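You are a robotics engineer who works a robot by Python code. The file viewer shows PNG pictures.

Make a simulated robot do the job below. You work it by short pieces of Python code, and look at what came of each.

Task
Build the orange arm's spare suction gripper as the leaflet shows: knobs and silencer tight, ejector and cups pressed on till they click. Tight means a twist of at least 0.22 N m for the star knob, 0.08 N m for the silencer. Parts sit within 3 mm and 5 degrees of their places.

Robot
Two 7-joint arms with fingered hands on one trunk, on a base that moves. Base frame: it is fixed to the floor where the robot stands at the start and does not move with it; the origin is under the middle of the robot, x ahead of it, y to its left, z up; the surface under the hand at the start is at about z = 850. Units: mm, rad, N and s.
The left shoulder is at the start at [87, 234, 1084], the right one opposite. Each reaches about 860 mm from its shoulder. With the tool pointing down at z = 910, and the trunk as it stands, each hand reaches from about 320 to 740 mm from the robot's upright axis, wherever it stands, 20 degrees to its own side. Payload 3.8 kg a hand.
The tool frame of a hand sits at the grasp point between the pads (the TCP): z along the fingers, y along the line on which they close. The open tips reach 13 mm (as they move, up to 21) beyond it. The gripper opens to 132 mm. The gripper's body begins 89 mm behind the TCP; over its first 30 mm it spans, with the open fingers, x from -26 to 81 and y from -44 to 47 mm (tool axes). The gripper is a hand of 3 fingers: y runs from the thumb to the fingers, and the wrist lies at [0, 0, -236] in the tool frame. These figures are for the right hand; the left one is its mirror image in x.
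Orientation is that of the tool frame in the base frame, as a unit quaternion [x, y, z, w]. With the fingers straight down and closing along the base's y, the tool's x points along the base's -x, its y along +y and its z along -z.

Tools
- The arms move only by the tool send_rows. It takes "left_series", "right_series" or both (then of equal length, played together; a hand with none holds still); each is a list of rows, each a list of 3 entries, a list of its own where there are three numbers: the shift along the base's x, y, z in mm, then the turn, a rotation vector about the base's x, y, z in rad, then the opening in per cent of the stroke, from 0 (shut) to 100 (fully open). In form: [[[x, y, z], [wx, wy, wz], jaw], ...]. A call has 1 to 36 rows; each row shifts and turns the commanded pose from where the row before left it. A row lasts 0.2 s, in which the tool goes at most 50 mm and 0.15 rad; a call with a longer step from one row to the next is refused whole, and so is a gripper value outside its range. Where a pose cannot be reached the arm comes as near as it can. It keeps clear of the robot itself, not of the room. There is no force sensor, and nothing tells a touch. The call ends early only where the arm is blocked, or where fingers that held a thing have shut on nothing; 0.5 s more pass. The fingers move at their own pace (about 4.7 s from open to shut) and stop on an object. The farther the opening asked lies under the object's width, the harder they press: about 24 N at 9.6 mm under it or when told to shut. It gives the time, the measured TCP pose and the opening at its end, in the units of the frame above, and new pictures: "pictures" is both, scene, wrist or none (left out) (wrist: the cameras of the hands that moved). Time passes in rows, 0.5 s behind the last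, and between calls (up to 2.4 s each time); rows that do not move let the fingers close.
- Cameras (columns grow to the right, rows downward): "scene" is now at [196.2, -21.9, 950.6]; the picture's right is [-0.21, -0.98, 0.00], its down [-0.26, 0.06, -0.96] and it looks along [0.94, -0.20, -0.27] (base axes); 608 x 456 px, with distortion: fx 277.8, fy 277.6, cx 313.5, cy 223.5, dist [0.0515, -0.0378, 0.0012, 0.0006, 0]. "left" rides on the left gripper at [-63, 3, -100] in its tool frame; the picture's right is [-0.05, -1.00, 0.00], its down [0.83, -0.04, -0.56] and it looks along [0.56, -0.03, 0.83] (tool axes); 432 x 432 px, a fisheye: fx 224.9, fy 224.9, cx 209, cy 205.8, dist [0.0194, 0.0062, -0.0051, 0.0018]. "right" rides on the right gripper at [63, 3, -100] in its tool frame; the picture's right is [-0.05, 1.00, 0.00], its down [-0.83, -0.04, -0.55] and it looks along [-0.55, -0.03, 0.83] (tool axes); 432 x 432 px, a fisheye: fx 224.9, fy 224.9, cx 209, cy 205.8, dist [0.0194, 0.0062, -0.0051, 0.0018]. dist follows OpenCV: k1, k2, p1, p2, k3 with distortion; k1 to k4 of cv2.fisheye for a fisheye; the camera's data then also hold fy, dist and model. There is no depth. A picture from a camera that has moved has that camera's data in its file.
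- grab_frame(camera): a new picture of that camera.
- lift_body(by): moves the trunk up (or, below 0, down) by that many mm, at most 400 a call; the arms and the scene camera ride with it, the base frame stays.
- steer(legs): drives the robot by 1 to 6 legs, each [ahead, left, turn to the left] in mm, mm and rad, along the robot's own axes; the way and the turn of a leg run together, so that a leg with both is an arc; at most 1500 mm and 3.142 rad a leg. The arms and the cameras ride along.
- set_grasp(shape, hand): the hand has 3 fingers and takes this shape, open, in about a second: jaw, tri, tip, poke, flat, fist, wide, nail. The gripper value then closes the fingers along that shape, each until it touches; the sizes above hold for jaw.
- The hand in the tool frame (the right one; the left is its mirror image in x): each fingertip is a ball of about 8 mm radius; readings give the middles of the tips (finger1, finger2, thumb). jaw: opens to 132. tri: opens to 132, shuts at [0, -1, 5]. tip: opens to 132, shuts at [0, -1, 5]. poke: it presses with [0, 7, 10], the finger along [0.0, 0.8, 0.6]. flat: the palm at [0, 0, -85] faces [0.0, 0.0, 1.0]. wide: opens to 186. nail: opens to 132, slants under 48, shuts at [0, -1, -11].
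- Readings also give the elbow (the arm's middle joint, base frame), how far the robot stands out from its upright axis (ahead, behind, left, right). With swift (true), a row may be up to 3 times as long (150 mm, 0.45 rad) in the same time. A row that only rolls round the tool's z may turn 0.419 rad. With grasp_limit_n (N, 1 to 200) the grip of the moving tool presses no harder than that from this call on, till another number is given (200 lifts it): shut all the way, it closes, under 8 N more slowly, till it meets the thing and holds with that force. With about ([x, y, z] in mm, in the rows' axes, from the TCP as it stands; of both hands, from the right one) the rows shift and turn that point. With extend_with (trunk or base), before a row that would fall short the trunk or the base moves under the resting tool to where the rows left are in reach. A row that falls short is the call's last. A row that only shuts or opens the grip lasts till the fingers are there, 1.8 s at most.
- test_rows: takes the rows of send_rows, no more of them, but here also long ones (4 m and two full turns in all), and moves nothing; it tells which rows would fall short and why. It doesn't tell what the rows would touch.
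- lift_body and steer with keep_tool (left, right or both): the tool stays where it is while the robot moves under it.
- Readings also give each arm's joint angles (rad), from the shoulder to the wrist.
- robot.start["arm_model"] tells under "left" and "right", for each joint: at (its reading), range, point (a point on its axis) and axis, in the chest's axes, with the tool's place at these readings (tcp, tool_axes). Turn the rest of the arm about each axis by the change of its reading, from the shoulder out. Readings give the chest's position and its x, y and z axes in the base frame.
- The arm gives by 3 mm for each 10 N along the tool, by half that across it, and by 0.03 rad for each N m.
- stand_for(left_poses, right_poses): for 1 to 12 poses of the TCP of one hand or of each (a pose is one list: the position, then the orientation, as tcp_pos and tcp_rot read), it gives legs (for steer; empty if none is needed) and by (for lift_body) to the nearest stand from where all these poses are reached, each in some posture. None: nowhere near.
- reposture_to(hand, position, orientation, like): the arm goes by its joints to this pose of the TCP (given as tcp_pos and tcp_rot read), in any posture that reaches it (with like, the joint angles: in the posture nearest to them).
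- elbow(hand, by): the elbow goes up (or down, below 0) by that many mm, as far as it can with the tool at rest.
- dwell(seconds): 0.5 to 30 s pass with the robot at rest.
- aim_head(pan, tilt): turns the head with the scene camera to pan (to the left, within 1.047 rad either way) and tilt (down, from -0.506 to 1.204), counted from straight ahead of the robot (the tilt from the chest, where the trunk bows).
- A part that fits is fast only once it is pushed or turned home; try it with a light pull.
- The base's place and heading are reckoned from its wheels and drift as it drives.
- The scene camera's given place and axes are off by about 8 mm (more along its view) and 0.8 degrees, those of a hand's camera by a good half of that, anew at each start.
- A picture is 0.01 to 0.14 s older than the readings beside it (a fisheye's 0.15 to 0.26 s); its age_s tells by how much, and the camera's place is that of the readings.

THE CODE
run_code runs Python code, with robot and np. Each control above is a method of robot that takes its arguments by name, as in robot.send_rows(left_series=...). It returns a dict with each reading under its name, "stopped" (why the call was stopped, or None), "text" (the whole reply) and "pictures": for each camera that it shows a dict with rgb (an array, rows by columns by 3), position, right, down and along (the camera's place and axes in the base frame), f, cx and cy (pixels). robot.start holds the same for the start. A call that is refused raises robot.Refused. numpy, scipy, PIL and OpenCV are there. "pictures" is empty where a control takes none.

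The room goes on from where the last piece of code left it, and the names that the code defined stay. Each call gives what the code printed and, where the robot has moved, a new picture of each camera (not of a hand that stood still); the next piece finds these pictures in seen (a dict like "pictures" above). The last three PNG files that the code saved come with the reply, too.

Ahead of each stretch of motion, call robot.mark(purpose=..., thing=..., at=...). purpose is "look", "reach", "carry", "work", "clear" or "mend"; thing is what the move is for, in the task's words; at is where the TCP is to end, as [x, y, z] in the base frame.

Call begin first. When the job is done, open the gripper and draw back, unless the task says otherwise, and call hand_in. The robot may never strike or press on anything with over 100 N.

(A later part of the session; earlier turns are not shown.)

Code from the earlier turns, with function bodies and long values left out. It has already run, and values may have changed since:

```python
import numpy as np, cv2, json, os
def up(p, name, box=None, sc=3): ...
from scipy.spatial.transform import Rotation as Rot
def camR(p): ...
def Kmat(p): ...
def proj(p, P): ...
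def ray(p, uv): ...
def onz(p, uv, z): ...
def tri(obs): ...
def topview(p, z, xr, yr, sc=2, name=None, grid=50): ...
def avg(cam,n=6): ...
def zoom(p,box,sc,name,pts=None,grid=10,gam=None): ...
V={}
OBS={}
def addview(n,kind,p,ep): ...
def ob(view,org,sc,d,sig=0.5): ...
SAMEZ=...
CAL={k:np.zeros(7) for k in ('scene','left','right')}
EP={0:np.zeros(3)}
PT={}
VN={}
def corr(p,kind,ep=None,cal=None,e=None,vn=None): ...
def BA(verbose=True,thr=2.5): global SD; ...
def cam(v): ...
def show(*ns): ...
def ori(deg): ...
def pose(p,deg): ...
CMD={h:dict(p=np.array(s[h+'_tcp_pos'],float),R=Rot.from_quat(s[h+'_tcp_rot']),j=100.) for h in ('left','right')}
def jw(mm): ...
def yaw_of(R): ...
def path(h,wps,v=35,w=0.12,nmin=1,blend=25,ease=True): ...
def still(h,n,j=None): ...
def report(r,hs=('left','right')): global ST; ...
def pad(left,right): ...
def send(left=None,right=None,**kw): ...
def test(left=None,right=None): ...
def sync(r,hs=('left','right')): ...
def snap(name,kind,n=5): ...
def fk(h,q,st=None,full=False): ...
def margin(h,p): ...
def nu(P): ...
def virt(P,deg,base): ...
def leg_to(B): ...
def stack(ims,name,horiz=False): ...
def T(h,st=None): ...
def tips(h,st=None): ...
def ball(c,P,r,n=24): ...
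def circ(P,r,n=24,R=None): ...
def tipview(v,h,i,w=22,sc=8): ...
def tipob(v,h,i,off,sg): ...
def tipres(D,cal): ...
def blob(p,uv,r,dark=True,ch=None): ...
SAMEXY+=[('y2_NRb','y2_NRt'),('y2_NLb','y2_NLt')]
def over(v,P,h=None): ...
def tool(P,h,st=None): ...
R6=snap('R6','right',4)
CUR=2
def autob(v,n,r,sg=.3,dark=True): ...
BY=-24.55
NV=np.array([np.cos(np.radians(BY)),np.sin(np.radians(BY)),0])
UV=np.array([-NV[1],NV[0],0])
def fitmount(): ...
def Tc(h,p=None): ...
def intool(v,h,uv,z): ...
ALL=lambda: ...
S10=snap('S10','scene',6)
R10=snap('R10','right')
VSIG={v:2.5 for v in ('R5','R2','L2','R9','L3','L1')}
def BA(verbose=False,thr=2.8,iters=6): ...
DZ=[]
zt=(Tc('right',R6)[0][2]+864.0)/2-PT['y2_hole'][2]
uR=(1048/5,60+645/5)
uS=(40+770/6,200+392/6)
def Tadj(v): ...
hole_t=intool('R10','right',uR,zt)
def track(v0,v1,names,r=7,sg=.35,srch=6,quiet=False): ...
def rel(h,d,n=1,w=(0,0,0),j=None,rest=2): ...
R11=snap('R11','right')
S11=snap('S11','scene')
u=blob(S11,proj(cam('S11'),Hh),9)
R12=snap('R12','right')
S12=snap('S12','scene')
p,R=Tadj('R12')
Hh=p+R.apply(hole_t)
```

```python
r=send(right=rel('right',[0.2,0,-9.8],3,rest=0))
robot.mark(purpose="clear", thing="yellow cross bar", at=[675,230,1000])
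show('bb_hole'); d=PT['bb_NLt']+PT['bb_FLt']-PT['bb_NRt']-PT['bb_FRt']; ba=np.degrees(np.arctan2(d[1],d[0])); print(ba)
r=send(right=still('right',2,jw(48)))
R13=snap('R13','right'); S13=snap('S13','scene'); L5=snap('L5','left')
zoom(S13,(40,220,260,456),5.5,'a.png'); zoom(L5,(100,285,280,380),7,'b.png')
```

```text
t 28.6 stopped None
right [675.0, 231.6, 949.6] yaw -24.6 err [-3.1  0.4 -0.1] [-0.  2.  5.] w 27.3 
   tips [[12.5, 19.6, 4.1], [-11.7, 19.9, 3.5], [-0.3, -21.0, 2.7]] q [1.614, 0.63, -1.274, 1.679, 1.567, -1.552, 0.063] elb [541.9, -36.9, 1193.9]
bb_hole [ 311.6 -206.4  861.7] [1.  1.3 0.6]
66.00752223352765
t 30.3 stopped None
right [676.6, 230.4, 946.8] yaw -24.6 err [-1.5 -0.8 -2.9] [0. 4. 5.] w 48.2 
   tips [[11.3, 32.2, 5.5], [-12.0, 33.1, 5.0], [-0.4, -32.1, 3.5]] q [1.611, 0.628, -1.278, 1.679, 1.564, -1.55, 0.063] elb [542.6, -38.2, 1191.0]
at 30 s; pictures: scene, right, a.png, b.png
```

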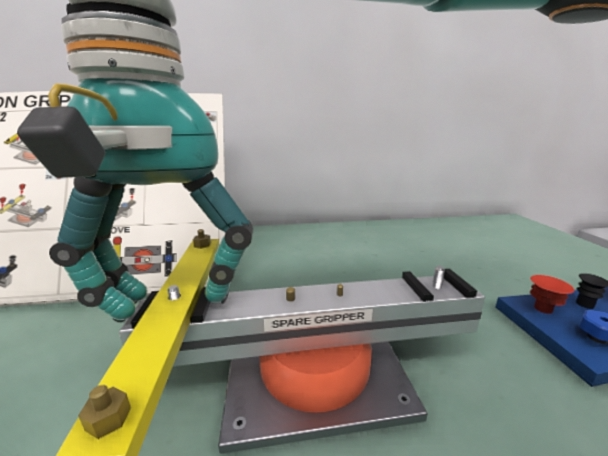

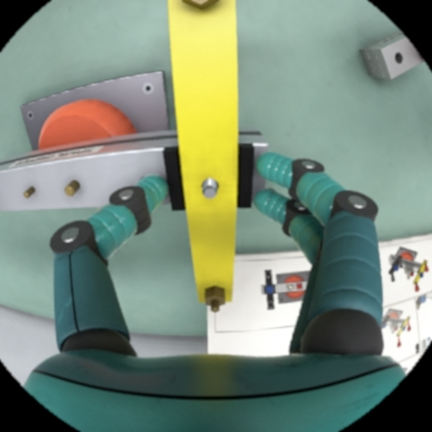

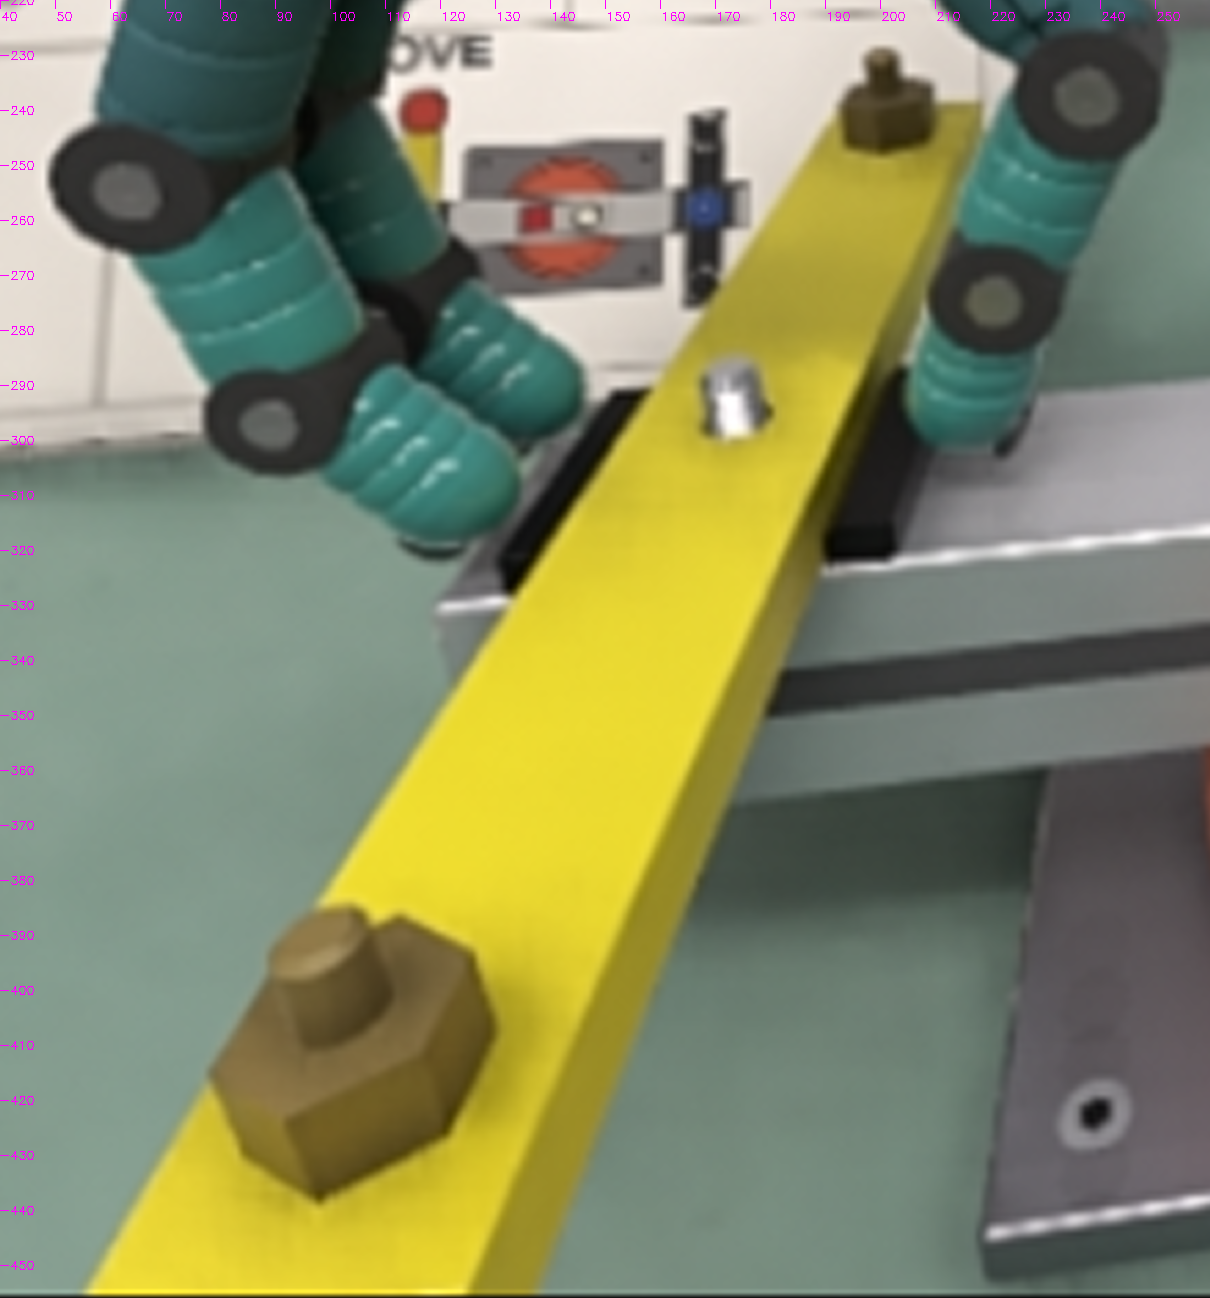

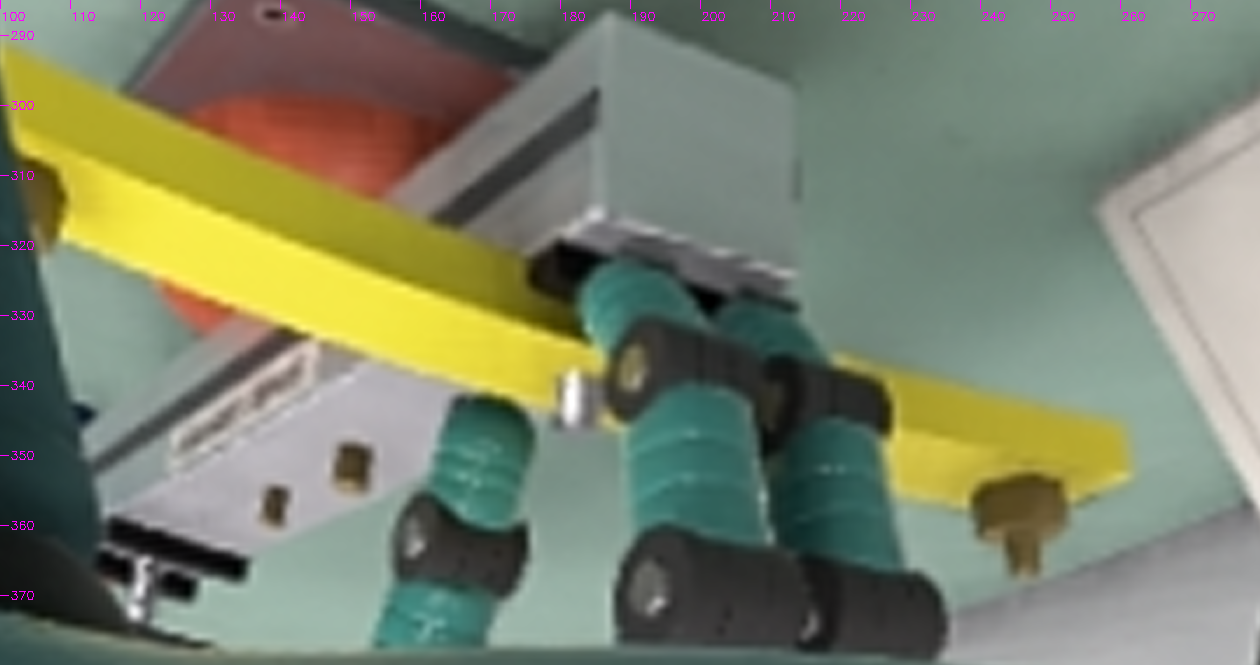

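```python
track('R10','R13',['scNL','scNR','pinL','pinR','ej_hole'],quiet=True); track('S10','S13',['scNL','scNR','pinL','pinR','tr_NLb','tr_FLt'],quiet=True); track('L4','L5',['scNL','ej_hole','ej_NRt','ej_FRt','ej_NLt'],quiet=True)
ob('S13',(40,220),5.5,dict(Yn=(318,941),Yf=(881,54),studL=(731,367)))
ob('L5',(100,285),7,dict(Yf=(1026,572),studL=(576,424),pinL=(352,487),pinR=(274,521)))
def W(n,u,z): return n*NV+u*UV+np.array([0,0,z])
b=PT['bb_hole']; c0=CMD['right']['p']
rows=path('right',[(c0+[0,0,55],None,jw(52)),(W(490,170,1000),ori(-70),None),([b[0]+1.5,b[1],935],ori(ba-180),None),([b[0]+1.5,b[1],905],None,None)],v=44,blend=45)+still('right',2,jw(52))
print(len(rows)); t=test(right=rows+rel('right',[0,0,-42]))
assert 'every row' in t['text']
robot.mark(purpose="reach", thing="black cross bar", at=[float(b[0]),float(b[1]),864])
r=send(right=rows)
R14=snap('R14','right')
zoom(R14,(150,0,432,300),4.5,'a.png',over('R14',ALL()))
zoom(R13,(170,160,250,320),8,'b.png',over('R13',ALL()))
```

```text
19
TEST every row is in reach
right fingertips at the last pose, as now bent (base frame): [[344.0, -209.0, 856.0], [336.0, -232.0, 856.0], [280.0, -194.0, 857.0]]
t 34.3 stopped None
right [308.4, -208.5, 903.1] yaw -113.9 err [-4.7 -2.1 -1.9] [ 3. -5.  1.] w 51.2 
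   tips [[12.6, 33.9, 4.7], [-12.6, 34.4, 5.4], [-0.6, -35.5, 4.0]] q [1.07, 2.389, -1.7, 2.32, 1.698, -0.787, 0.325] elb [94.5, -160.7, 1349.5]
at 34 s; pictures: scene, right, a.png, b.png
```

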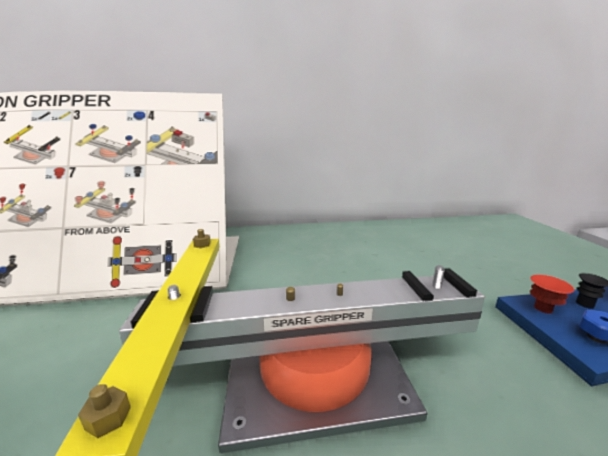

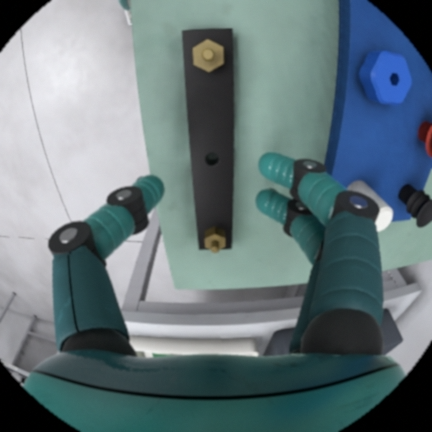

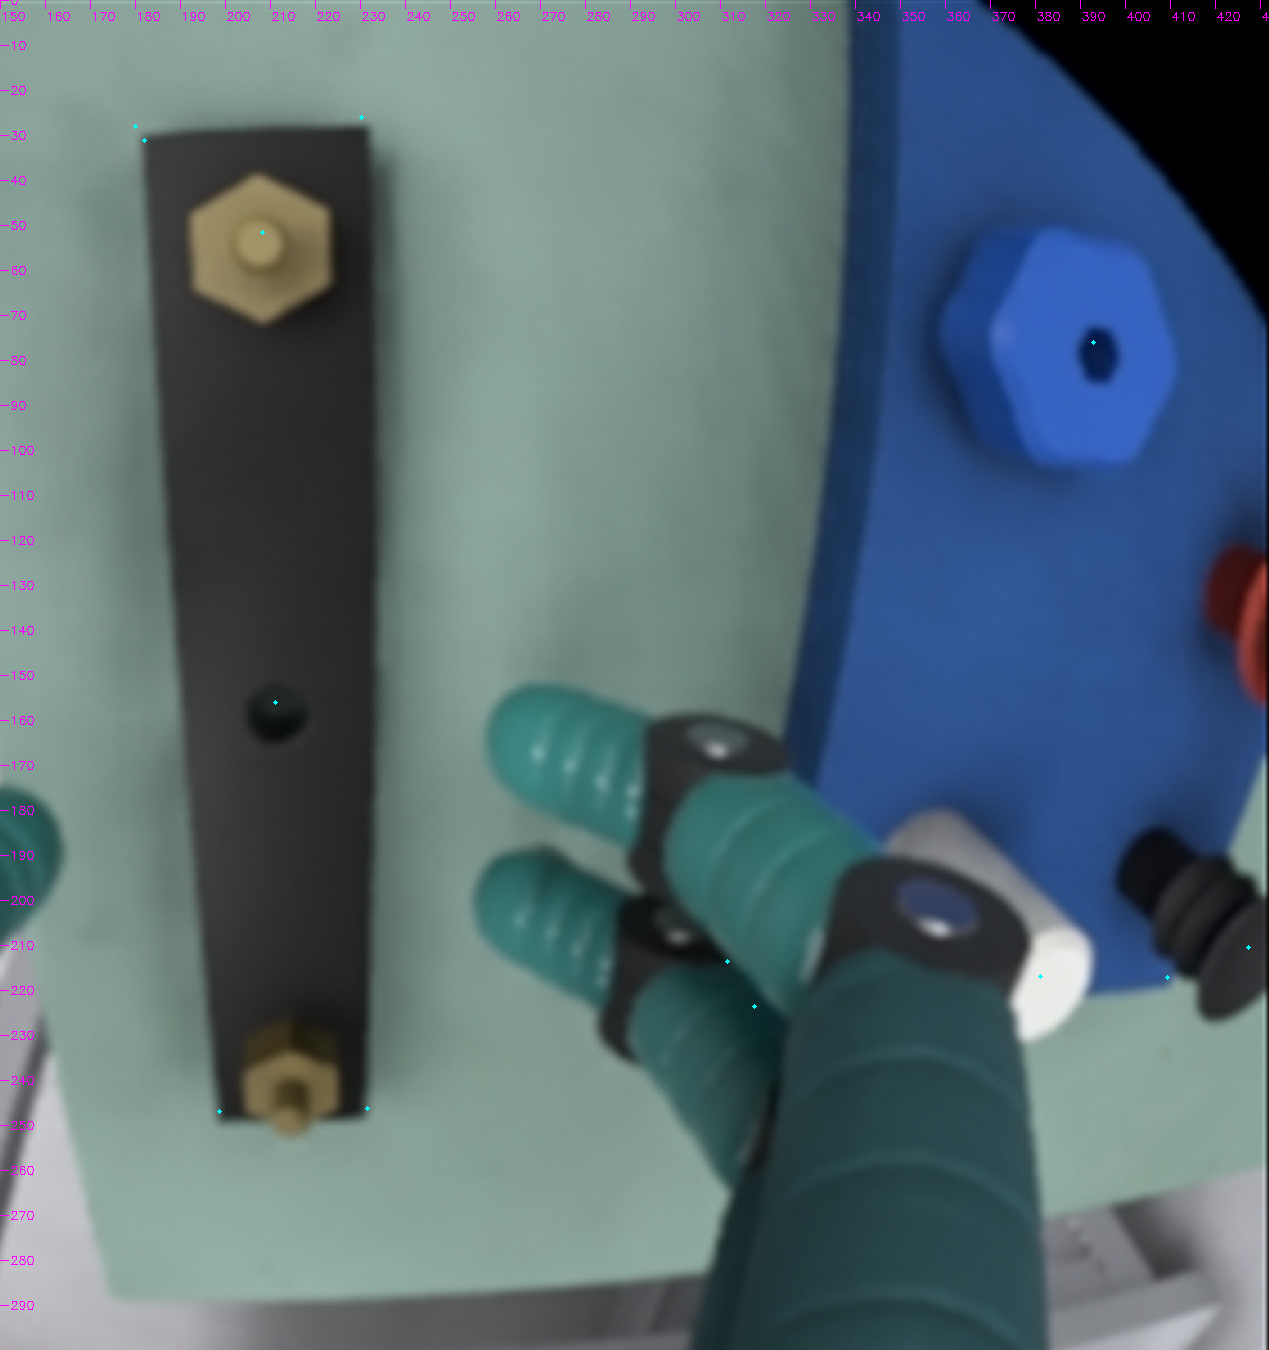

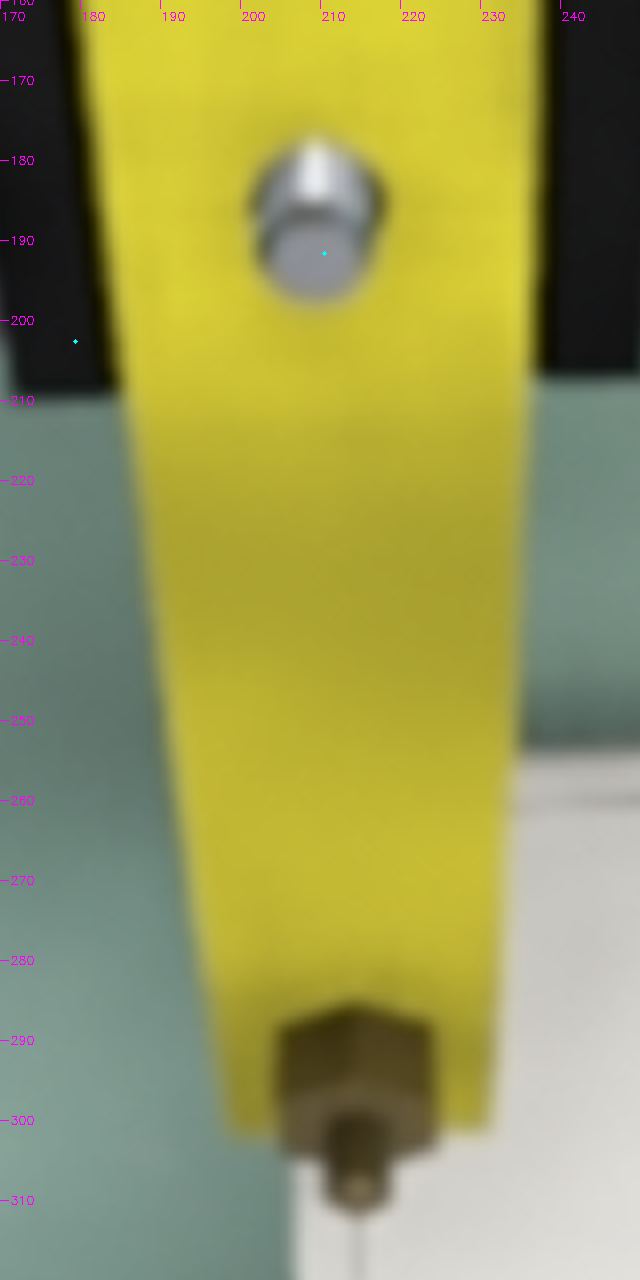

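```python
ob('R13',(170,160),8,dict(studL=(315,262,.3),Yf=(358,1189)))
ob('R14',(150,0),4.5,dict(bb_NLt=(143,134,.4),bb_FLt=(370,127,.4),bb_NRt=(217,1122,.4),bb_FRt=(368,1117,.4),bb_hole=(277,713,.3),bb_nipL=(259,244,.3),bb_nipR=(291,1121),knB=(1098,355,.3),sil=(1051,983,.7)))
SAMEZ.append(['Yn','Yf','Bn','Bf'])
BA(); show('bb_hole','bb_nipL','bb_nipR','studL','Yn','Yf','knB','pl_NRb')
d=PT['bb_NLt']+PT['bb_FLt']-PT['bb_NRt']-PT['bb_FRt']; ba=np.degrees(np.arctan2(d[1],d[0])); print(ba)
def goto(h,v,p,R,**kw):
    """commanded pose that should bring the (view-adjusted) tool to p,R"""
    p0,R0=Tadj(v); return CMD[h]['p']+np.asarray(p)-p0, R*R0.inv()*CMD[h]['R']
b=PT['bb_hole']; Rg=ori(ba-180); g=b+Rg.apply([0,0.5,0]); g[2]=863.6
gp,gR=goto('right','R14',g,Rg); print(gp-CMD['right']['p'])
r=send(right=path('right',[(gp+[0,0,15],gR,jw(44)),(gp,None,None)],v=14)+still('right',1,jw(44)))
R15=snap('R15','right',3); u=blob(R15,proj(cam('R15'),b),13); print(u,proj(cam('R15'),b))
assert np.abs(u-[209.5,189]).max()<6
r=send(right=still('right',3,0))
R16=snap('R16','right'); print(blob(R16,u,13),Tc('right',R16)[0])
zoom(R16,(110,0,432,345),3.5,'a.png',over('R16',ALL()),gam=.6)
```

```text
cost 85.4 n 328
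bb_hole [ 311.2 -207.2  861.7] [0.6 0.7 0.5]
bb_nipL [ 339.2 -145.7  880.2] [0.5 0.6 0.5]
bb_nipR [ 283.4 -269.   880.2] [0.8 1.  0.6]
studL [675.6 229.9 950. ] [0.4 0.3 0.5]
Yn [584.5 271.6 959.8] [0.9 0.4 0.7]
Yf [766.7 188.1 959.8] [0.9 0.6 0.7]
knB [ 440.  -193.   888.7] [0.6 0.6 0.5]
pl_NRb [536.6  79.6 850.3] [0.4 0.4 0.5]
65.70690543630788
[  2.294   1.676 -38.701]
t 35.5 stopped None
right [311.7, -207.2, 865.4] yaw -114.2 err [-3.7 -2.5 -0.9] [ 1. -1.  3.] w 43.1 
   tips [[12.0, 29.9, 5.2], [-12.0, 29.7, 5.1], [0.1, -30.5, 4.7]] q [1.019, 2.274, -1.752, 2.299, 1.562, -0.688, 0.463] elb [123.1, -182.6, 1331.7]
[208.534 189.555] [209.53  187.359]
t 37.3 stopped None
right [311.6, -207.3, 865.0] yaw -114.2 err [-3.8 -2.6 -1.3] [ 1. -1.  3.] w 26.0 
   tips [[11.9, 20.5, 4.9], [-12.3, 20.3, 5.6], [-0.4, -21.0, 3.2]] q [1.019, 2.272, -1.754, 2.299, 1.56, -0.686, 0.464] elb [123.1, -182.6, 1331.7]
[210.324 190.527] [ 311.629 -207.675  864.984]
at 37 s; pictures: scene, right, a.png
```

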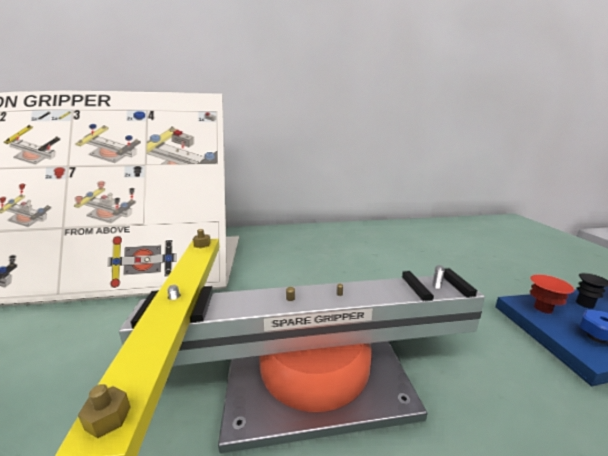

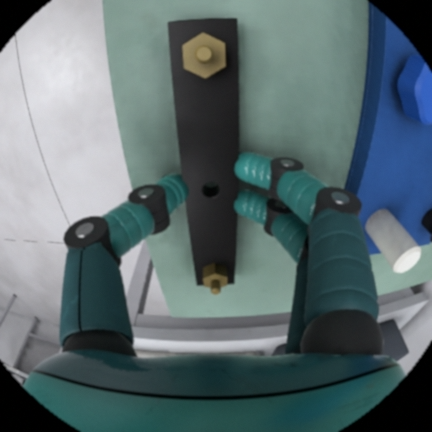

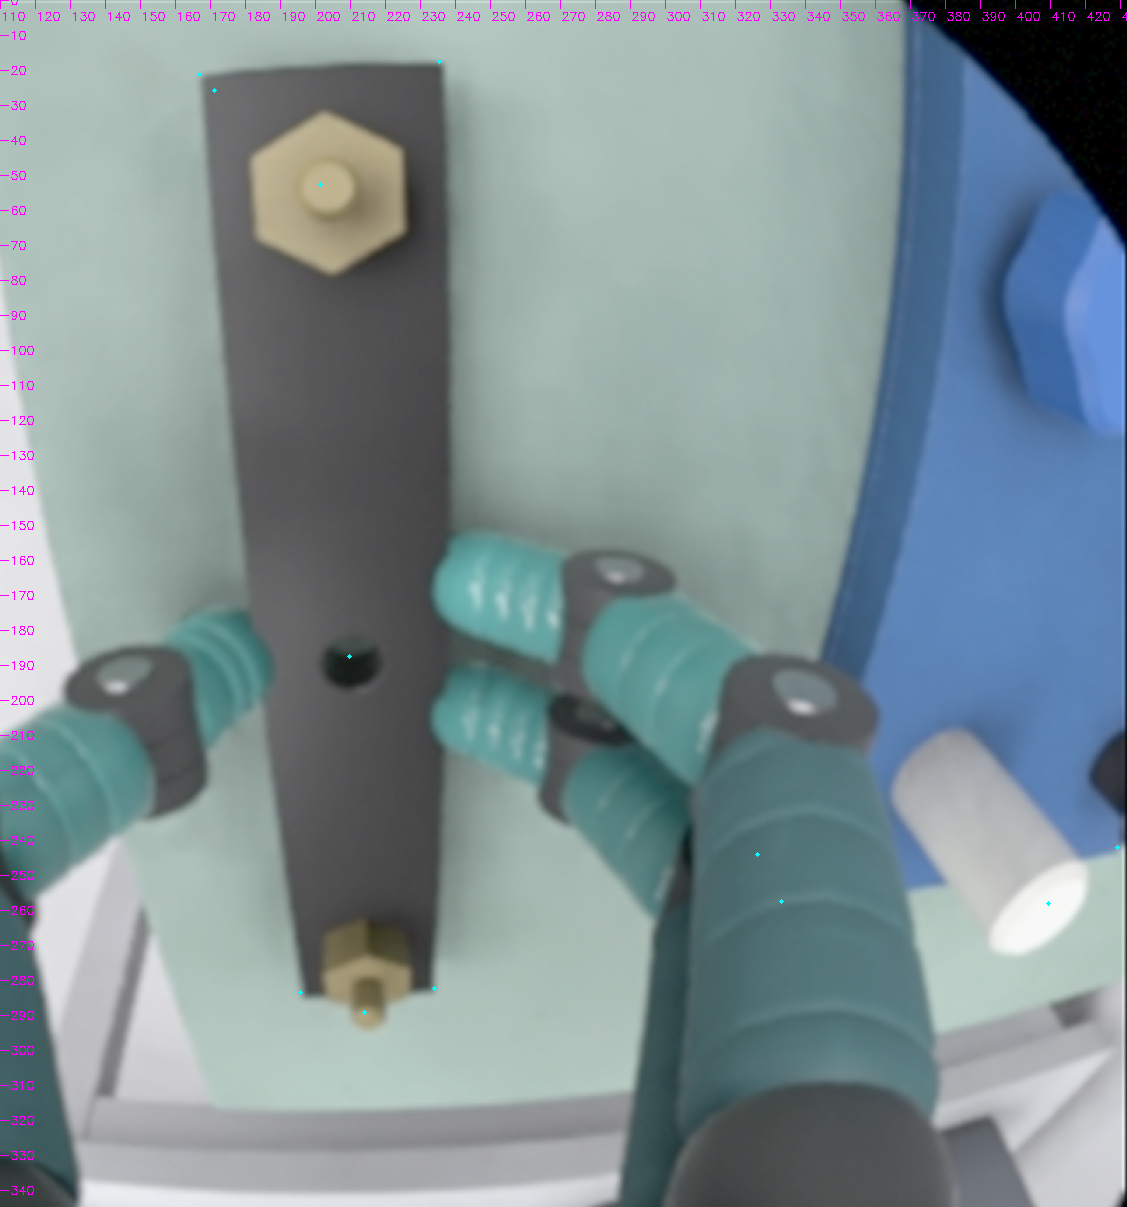

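```python
robot.mark(purpose="carry", thing="black cross bar", at=[581,21,949])
r=send(right=[[[0,0,z],[0,0,0],0] for z in (3,7,10)])
R17=snap('R17','right',3); n0=blob(R16,(204,54),28,False); n1=blob(R17,(204,54),28,False); f0=blob(R16,(215,279),19,False,(1,0,-1)); f1=blob(R17,(215,279),19,False,(1,0,-1)); print(n0,n1,f0,f1)
assert r['right_width']>24 and np.abs(n1-n0).max()<3 and np.abs(f1-f0).max()<4
g=PT['studR']-ori(BY).apply([-.3,-.4,0])+[2.8,0.6,0]; g[2]=972
c0=CMD['right']['p']
rows=path('right',[(c0+[5,8,70],None,0),(g-30*UV+[0,0,22],ori(BY-.25),0),(g,None,None)],v=38,w=.135,blend=30)+still('right',2)
t=test(right=rows); assert 'every row' in t['text']
r=send(right=rows)
R18=snap('R18','right'); S14=snap('S14','scene')
zoom(R18,(0,0,432,300),3.3,'a.png',over('R18',ALL()),gam=.7)
zoom(S14,(380,180,560,340),7,'b.png',over('S14',ALL()),gam=.6)
```

```text
t 38.3 stopped None
right [312.2, -205.6, 884.9] yaw -114.2 err [-3.2 -0.9 -1.4] [ 0. -3.  3.] w 25.8 
   tips [[11.9, 20.5, 4.9], [-12.3, 20.3, 5.6], [0.2, -19.8, 2.4]] q [1.033, 2.332, -1.707, 2.321, 1.627, -0.74, 0.412] elb [111.2, -169.2, 1339.5]
[201.929  54.071] [201.842  54.11 ] [213.591 279.139] [213.75  278.698]
TEST every row is in reach
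right fingertips at the last pose, as now bent (base frame): [[578.0, 45.0, 965.0], [600.0, 35.0, 965.0], [572.0, 3.0, 967.0]]
t 42.0 stopped None
right [580.0, 21.5, 968.1] yaw -24.8 err [-3.2 -0.5 -3.9] [ 3.  3. -0.] w 25.3 
   tips [[11.9, 20.5, 4.9], [-12.3, 20.3, 5.6], [0.0, -21.7, 4.1]] q [1.407, 1.346, -1.164, 2.157, 1.655, -1.503, -0.183] elb [385.1, -206.5, 1224.8]
at 42 s; pictures: scene, right, a.png, b.png
```

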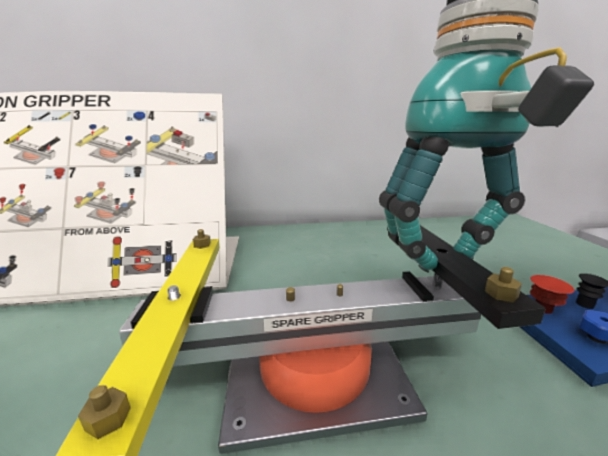

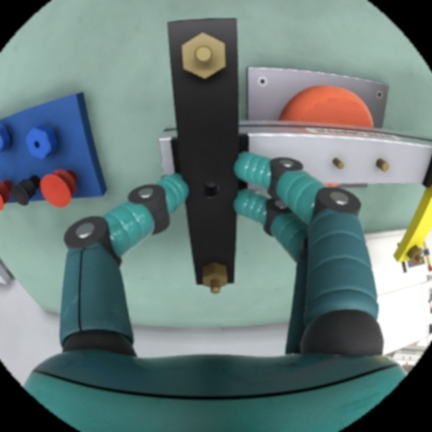

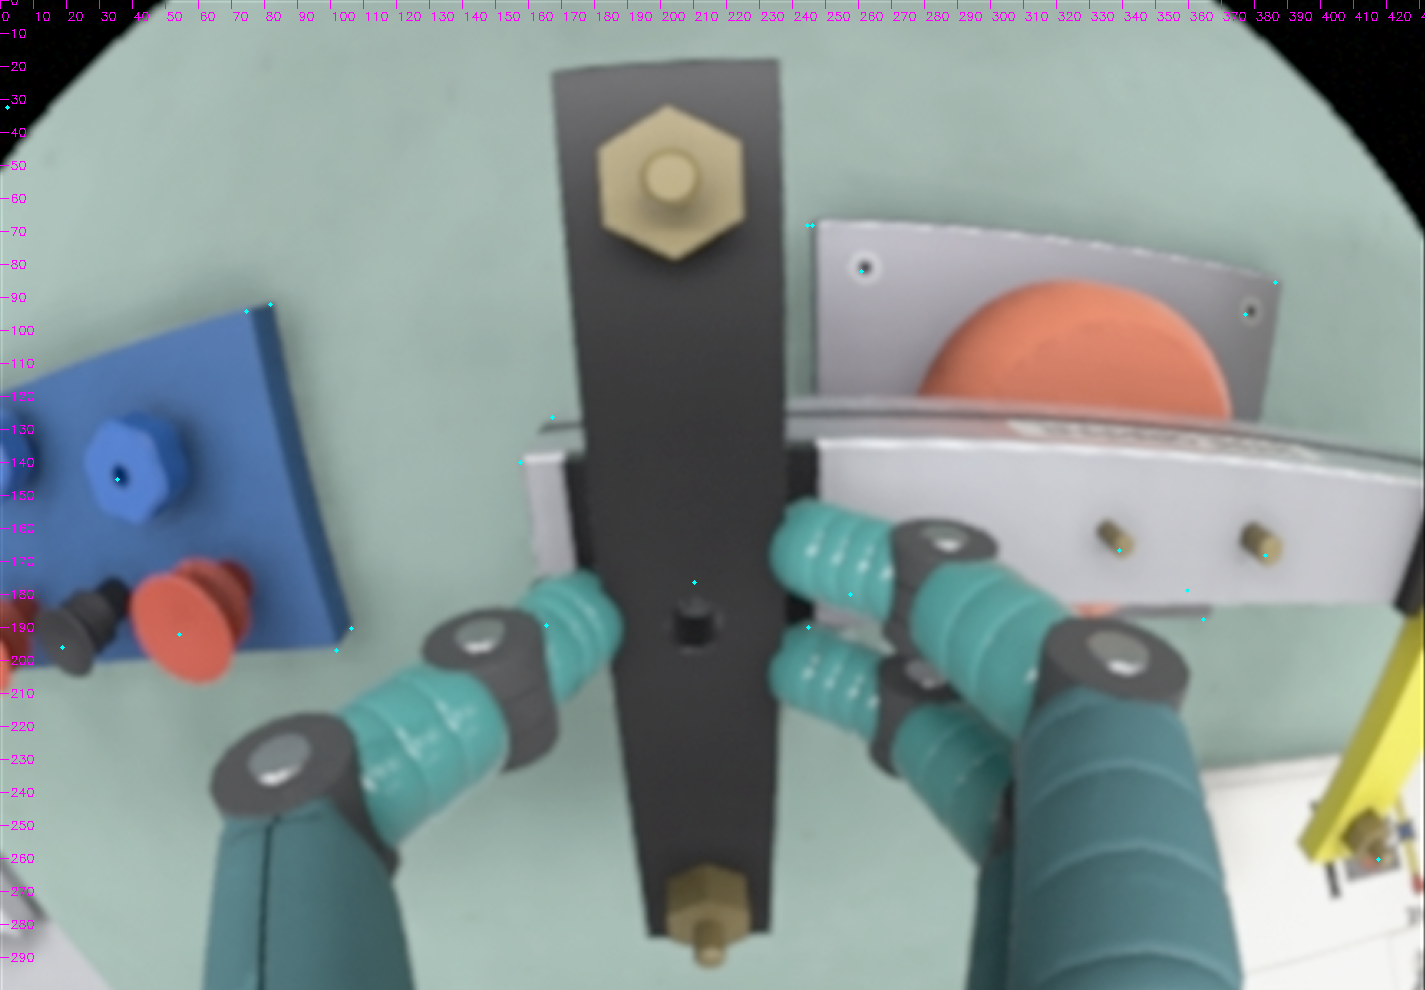

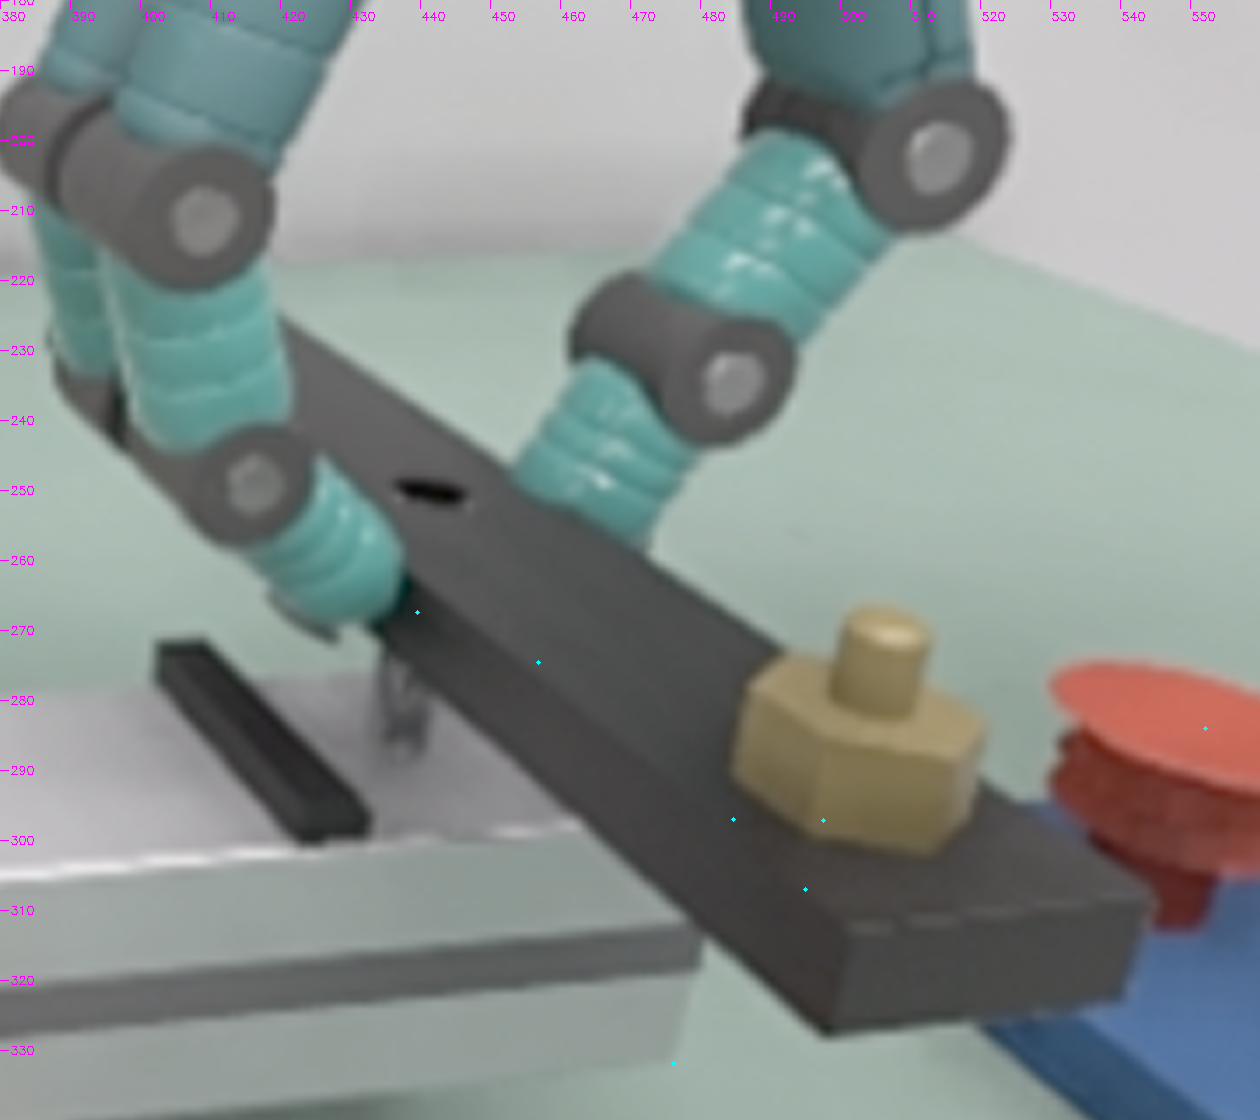

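```python
autob('R18','scNR',4,.25); autob('R18','scNL',3,.25); autob('R18','knA',6,.3)
ob('R18',(0,0),3.3,dict(pinR=(1123,547),pinL=(1270,551),bm_NRt=(522,456),red1=(182,627),tr_NLb=(273,302),tr_FLt=(338,648),Yf=(1381,856),hb_hole=(694,623),hb_nip=(671,178,.3),hb_nip2=(710,954)))
track('S10','S14',['scNL','scNR','pinL','pinR','tr_NLb'],quiet=True)
ob('S14',(380,180),7,dict(hb_hole=(431,491,.3),hb_nip=(887,620)))
DZ+=[('hb_nip','hb_hole',18.6,.5),('hb_nip2','hb_nip',0,1)]
BA(); show('studR','hb_hole','hb_nip','hb_nip2')
print('tri',PT['hb_hole']-PT['studR'],(PT['hb_nip']+PT['hb_nip2'])/2-PT['studR'])
hole_b=intool('R18','right',(210.3,188.9),3.3); p,R=Tadj('R18'); print(hole_b,p,yaw_of(R),'hand',p+R.apply(hole_b)-PT['studR'])
d=PT['hb_nip2']-PT['hb_nip']; print(np.degrees(np.arctan2(d[1],d[0])),np.linalg.norm(d)); d=PT['studL']-PT['studR']; print(np.degrees(np.arctan2(d[1],d[0]))-90,np.linalg.norm(d),(PT['studL']+PT['studR'])/2,(PT['pinL']+PT['pinR'])/2)
```

```text
R18 scNR [262.  81.] [ 1.1 -1.1]
R18 scNL [379.   94.2] [ 1.8 -0.8]
R18 knA [ 36.5 144.1] [ 0.9 -1.1]
cost 94.2 n 348
studR [580.4  20.9 950. ] [0.4 0.4 0.5]
hb_hole [580.8  20.7 966.9] [0.5 0.5 0.6]
hb_nip [519.6  49.4 985.8] [0.4 0.4 0.6]
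hb_nip2 [640.   -6.3 985.8] [1.6 0.9 1.1]
tri [ 0.442 -0.143 16.947] [-0.572  0.673 35.793]
[-0.761 -0.131  3.3  ] [580.132  20.91  969.795] -24.773151151651007 hand [ 0.384 -0.422 16.516]
-24.824904678844824 132.67186864213778
-24.47753591138391 229.7290924681928 [627.965 125.425 949.981] [627.717 125.53  939.024]
at 42 s; pictures: none, as the robot has not moved
```

```python
r=send(right=[[[-0.4,0.3,-3],[0,0,0.003],0]]+rel('right',[0,0,-8],4,rest=1))
R19=snap('R19','right',4)
track('R18','R19',['scNL','scNR','pinL','pinR','bm_NRt','knA','tr_NLb'],quiet=True); BA()
p,R=Tadj('R19'); print(p,p+R.apply(hole_b)-PT['studR'])
n0=blob(R18,(204,54),28,False); n1=blob(R19,(204,54),28,False); f0=blob(R18,(215,279),19,False,(1,0,-1)); f1=blob(R19,(215,279),19,False,(1,0,-1)); print(n0,n1,f0,f1)
stack([zoom(R18,(160,110,270,320),4,None,gam=.6),zoom(R19,(160,110,270,320),4,None,gam=.6)],'a.png',True)
if p[2]<960.2 and np.abs(f1-f0).max()<1.5:
    r=send(right=rel('right',[0,0,948.8-p[2]],3,rest=0))
    robot.mark(purpose="clear", thing="black cross bar", at=[580,21,1000])
    r=send(right=still('right',2,jw(52)))
    R20=snap('R20','right'); S15=snap('S15','scene')
    zoom(R20,(150,0,280,310),4.5,'b.png',over('R20',ALL()),gam=.7)
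    zoom(S15,(370,200,560,380),7,'c.png',gam=.6)
```

```text
t 43.4 stopped None
right [579.2, 21.1, 959.6] yaw -24.8 err [-3.6 -1.2 -1.4] [ 3.  3. -3.] w 25.3 
   tips [[11.9, 20.5, 4.9], [-12.3, 20.3, 5.6], [0.0, -21.7, 4.1]] q [1.384, 1.339, -1.175, 2.159, 1.627, -1.485, -0.18] elb [386.4, -202.9, 1218.3]
cost 95.6 n 355
[580.464  21.595 959.148] [0.656 0.267 5.906]
[203.129  53.317] [203.095  53.241] [214.907 276.549] [215.004 276.66 ]
t 44.2 stopped None
right [580.4, 22.0, 950.5] yaw -24.7 err [-2.4 -0.3 -0.2] [ 4. -1. -1.] w 25.5 
   tips [[11.9, 20.5, 4.9], [-12.3, 20.3, 5.6], [0.0, -21.7, 4.1]] q [1.37, 1.333, -1.18, 2.159, 1.607, -1.473, -0.18] elb [386.8, -204.8, 1214.0]
t 45.8 stopped None
right [579.4, 22.2, 948.1] yaw -24.7 err [-3.4 -0.1 -2.6] [ 6.  1. -1.] w 52.7 
   tips [[11.7, 34.8, 5.4], [-11.8, 35.4, 4.8], [0.4, -35.4, 3.2]] q [1.365, 1.332, -1.182, 2.162, 1.602, -1.47, -0.176] elb [385.3, -203.3, 1211.6]
at 46 s; pictures: scene, right, a.png, b.png, c.png
```

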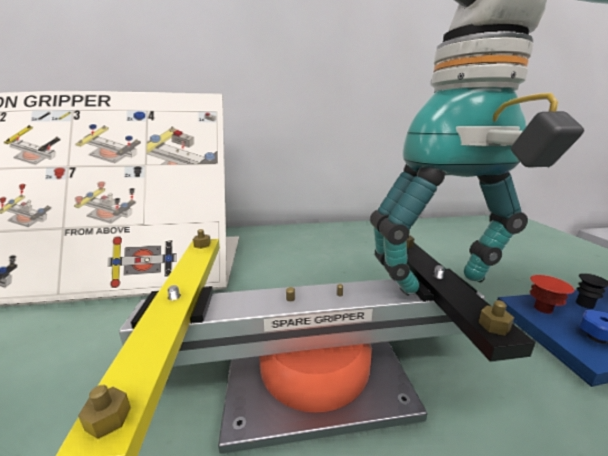

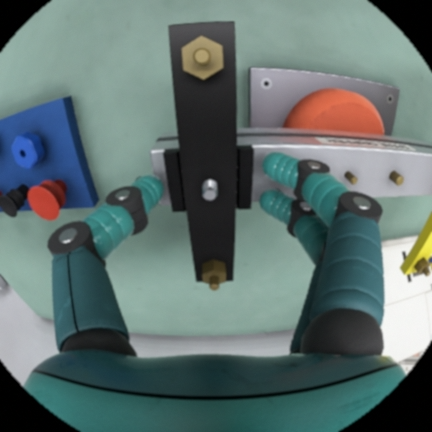

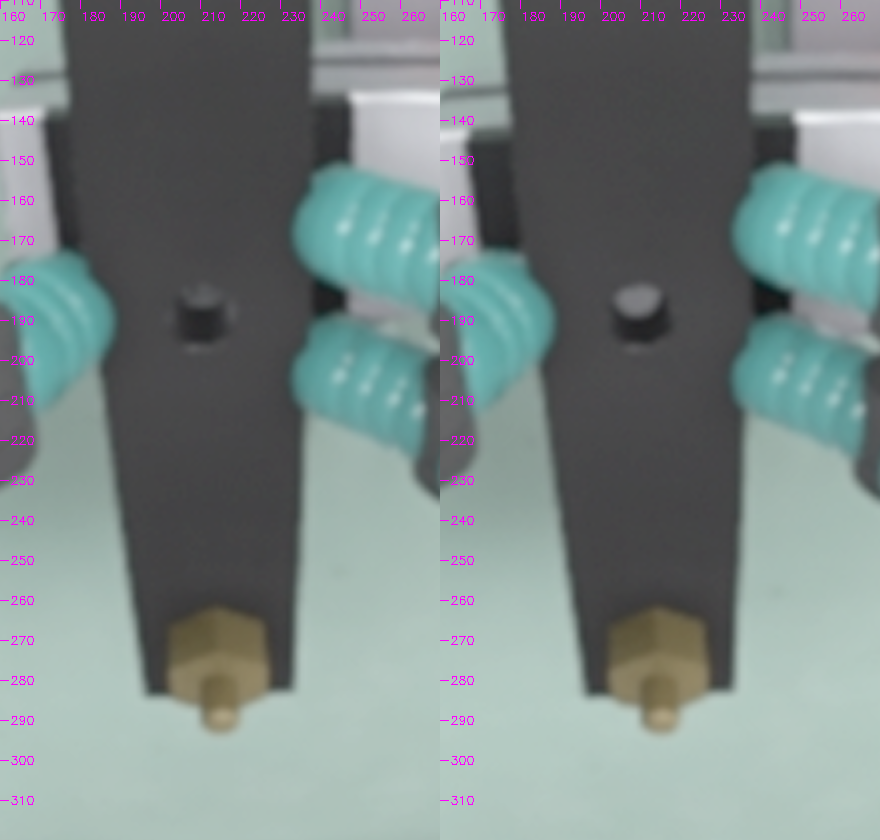

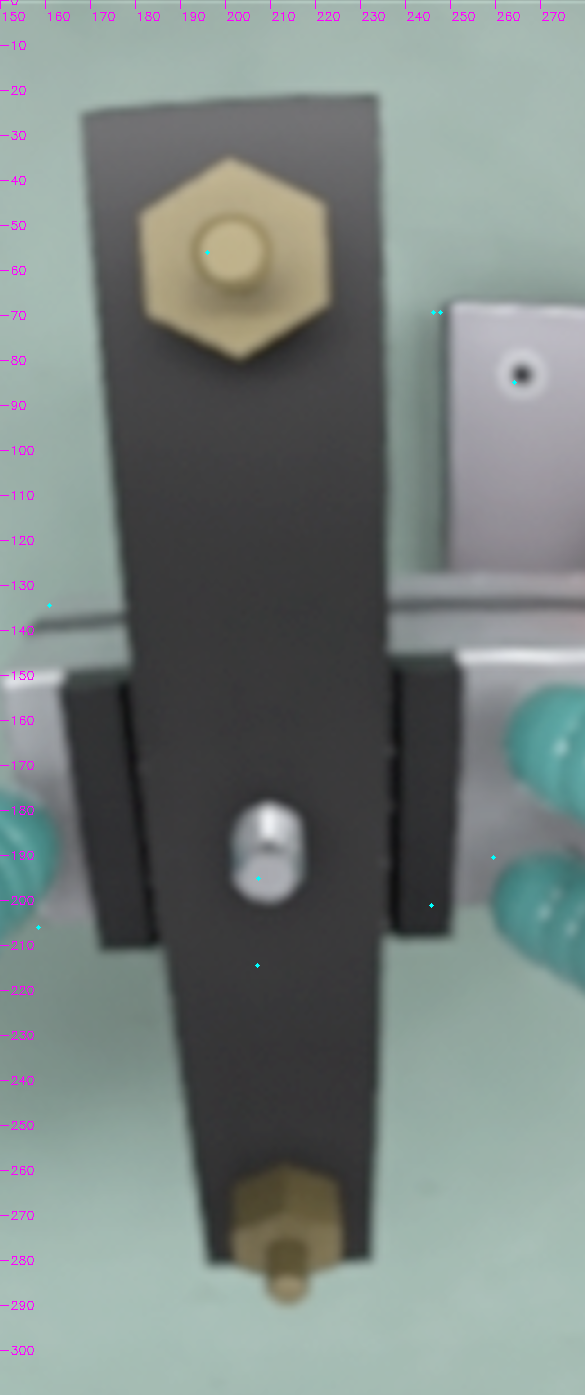

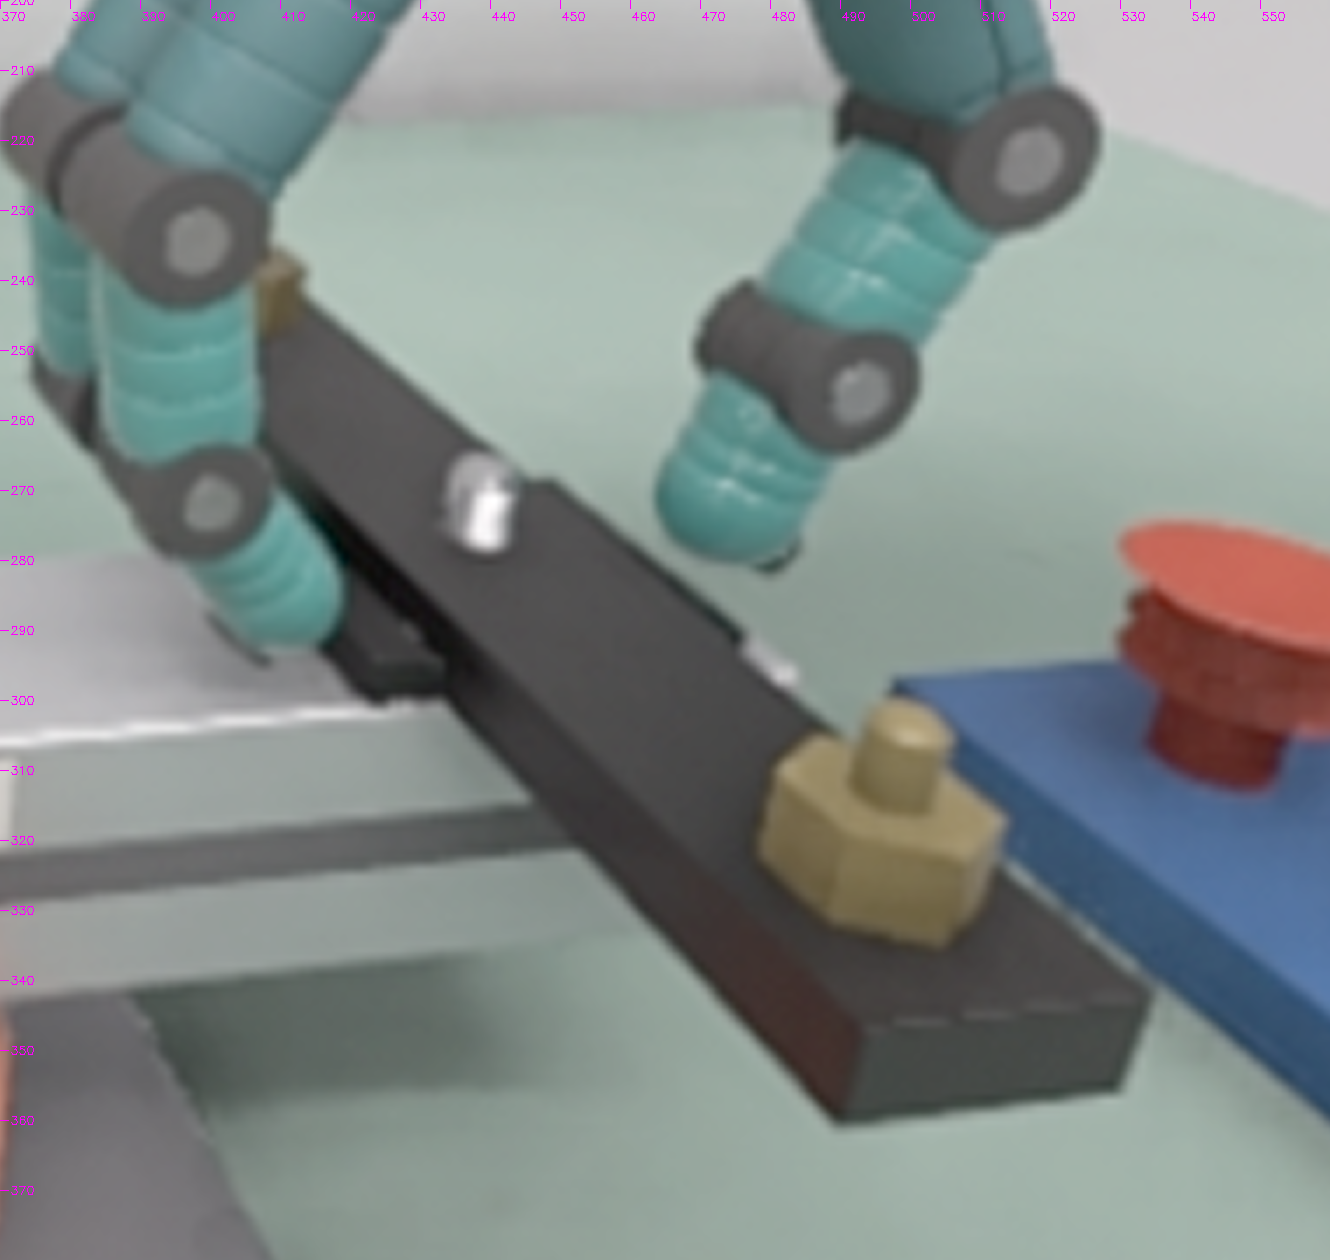

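```python
track('R18','R20',['scNL','scNR','pinL','pinR','bm_NRt','knA','tr_NLb'],quiet=True); track('S10','S15',['scNL','scNR','pinL','pinR','tr_NLb'],quiet=True)
ob('R20',(150,0),4.5,dict(studR=(268,879,.3),Bn=(231,252,.3),Bf=(288,1289)))
ob('S15',(370,200),7,dict(Bn=(910,718),studR=(484,468)))
BA(); show('studR','Bn','Bf','Yn','Yf','knA','knB','sil','red1','red2','blk1','blk2','tr_NLt')
def tv(v,P,z,w=30,sc=8): return topview(cam(v),z,(P[0]-w,P[0]+w),(P[1]-w,P[1]+w),sc,None,0)
stack([np.hstack([tv(v,PT[k],887,27,6) for v in vv]) for k,vv in (('knA',('R9','R18','L0','R0')),('knB',('R14','L1','L0','R0')))],'a.png')
def side(v,P,zr,w=25,sc=10,gam=.7):
    """rectified view on the upright plane through P facing the camera"""
    c=cam(v); d=np.asarray(P)-c['position']; e=np.array([d[1],-d[0],0]); e/=np.linalg.norm(e)
    A,Z=np.meshgrid(np.arange(-w,w,1/sc),np.arange(zr[1],zr[0],-1/sc)); Q=np.array([P[0],P[1],0])+A[...,None]*e; Q[...,2]=Z
    uv=np.nan_to_num(proj(c,Q),nan=-9).astype(np.float32); im=cv2.remap((255*(c['rgb']/255.)**gam).astype(np.uint8),uv[...,0],uv[...,1],cv2.INTER_CUBIC)
    for z in range(int(np.ceil(zr[0]/5)*5),int(zr[1]),5):
        y=int((zr[1]-z)*sc); cv2.line(im,(0,y),(10,y),(255,0,255),1); cv2.circle(im,(int(w*sc),y),1,(0,255,255),-1)
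        if z%10==0: cv2.putText(im,str(z),(12,y+4),0,.4,(255,0,255),1)
    return im
stack([np.hstack([side('S0',PT[k],(855,912),24,9) for k in ks]) for ks in (('knA','knB','sil'),('red2','blk1','blk2'))],'b.png')
```

```text
cost 102.2 n 372
studR [580.8  20.9 950. ] [0.4 0.4 0.5]
Bn [518.8  49.4 960.1] [0.4 0.4 0.5]
Bf [641.8  -7.2 960. ] [0.8 0.6 0.5]
Yn [584.1 271.7 960. ] [0.7 0.4 0.5]
Yf [766.  188.3 960. ] [0.7 0.5 0.5]
knA [ 487.2 -133.2  888.6] [0.5 0.6 0.5]
knB [ 439.8 -192.8  888.6] [0.6 0.6 0.5]
sil [ 409.  -279.9  904.6] [0.7 0.9 0.7]
red1 [ 538.9 -141.7  900.1] [0.5 0.6 0.6]
red2 [ 489.6 -251.4  900.1] [0.7 0.8 0.6]
blk1 [ 514.6 -196.8  900.4] [0.7 0.7 0.6]
blk2 [ 464.9 -306.   900.4] [0.9 1.  0.6]
tr_NLt [471.9 -73.2 865.1] [0.4 0.5 0.5]
at 46 s; pictures: a.png, b.png
```

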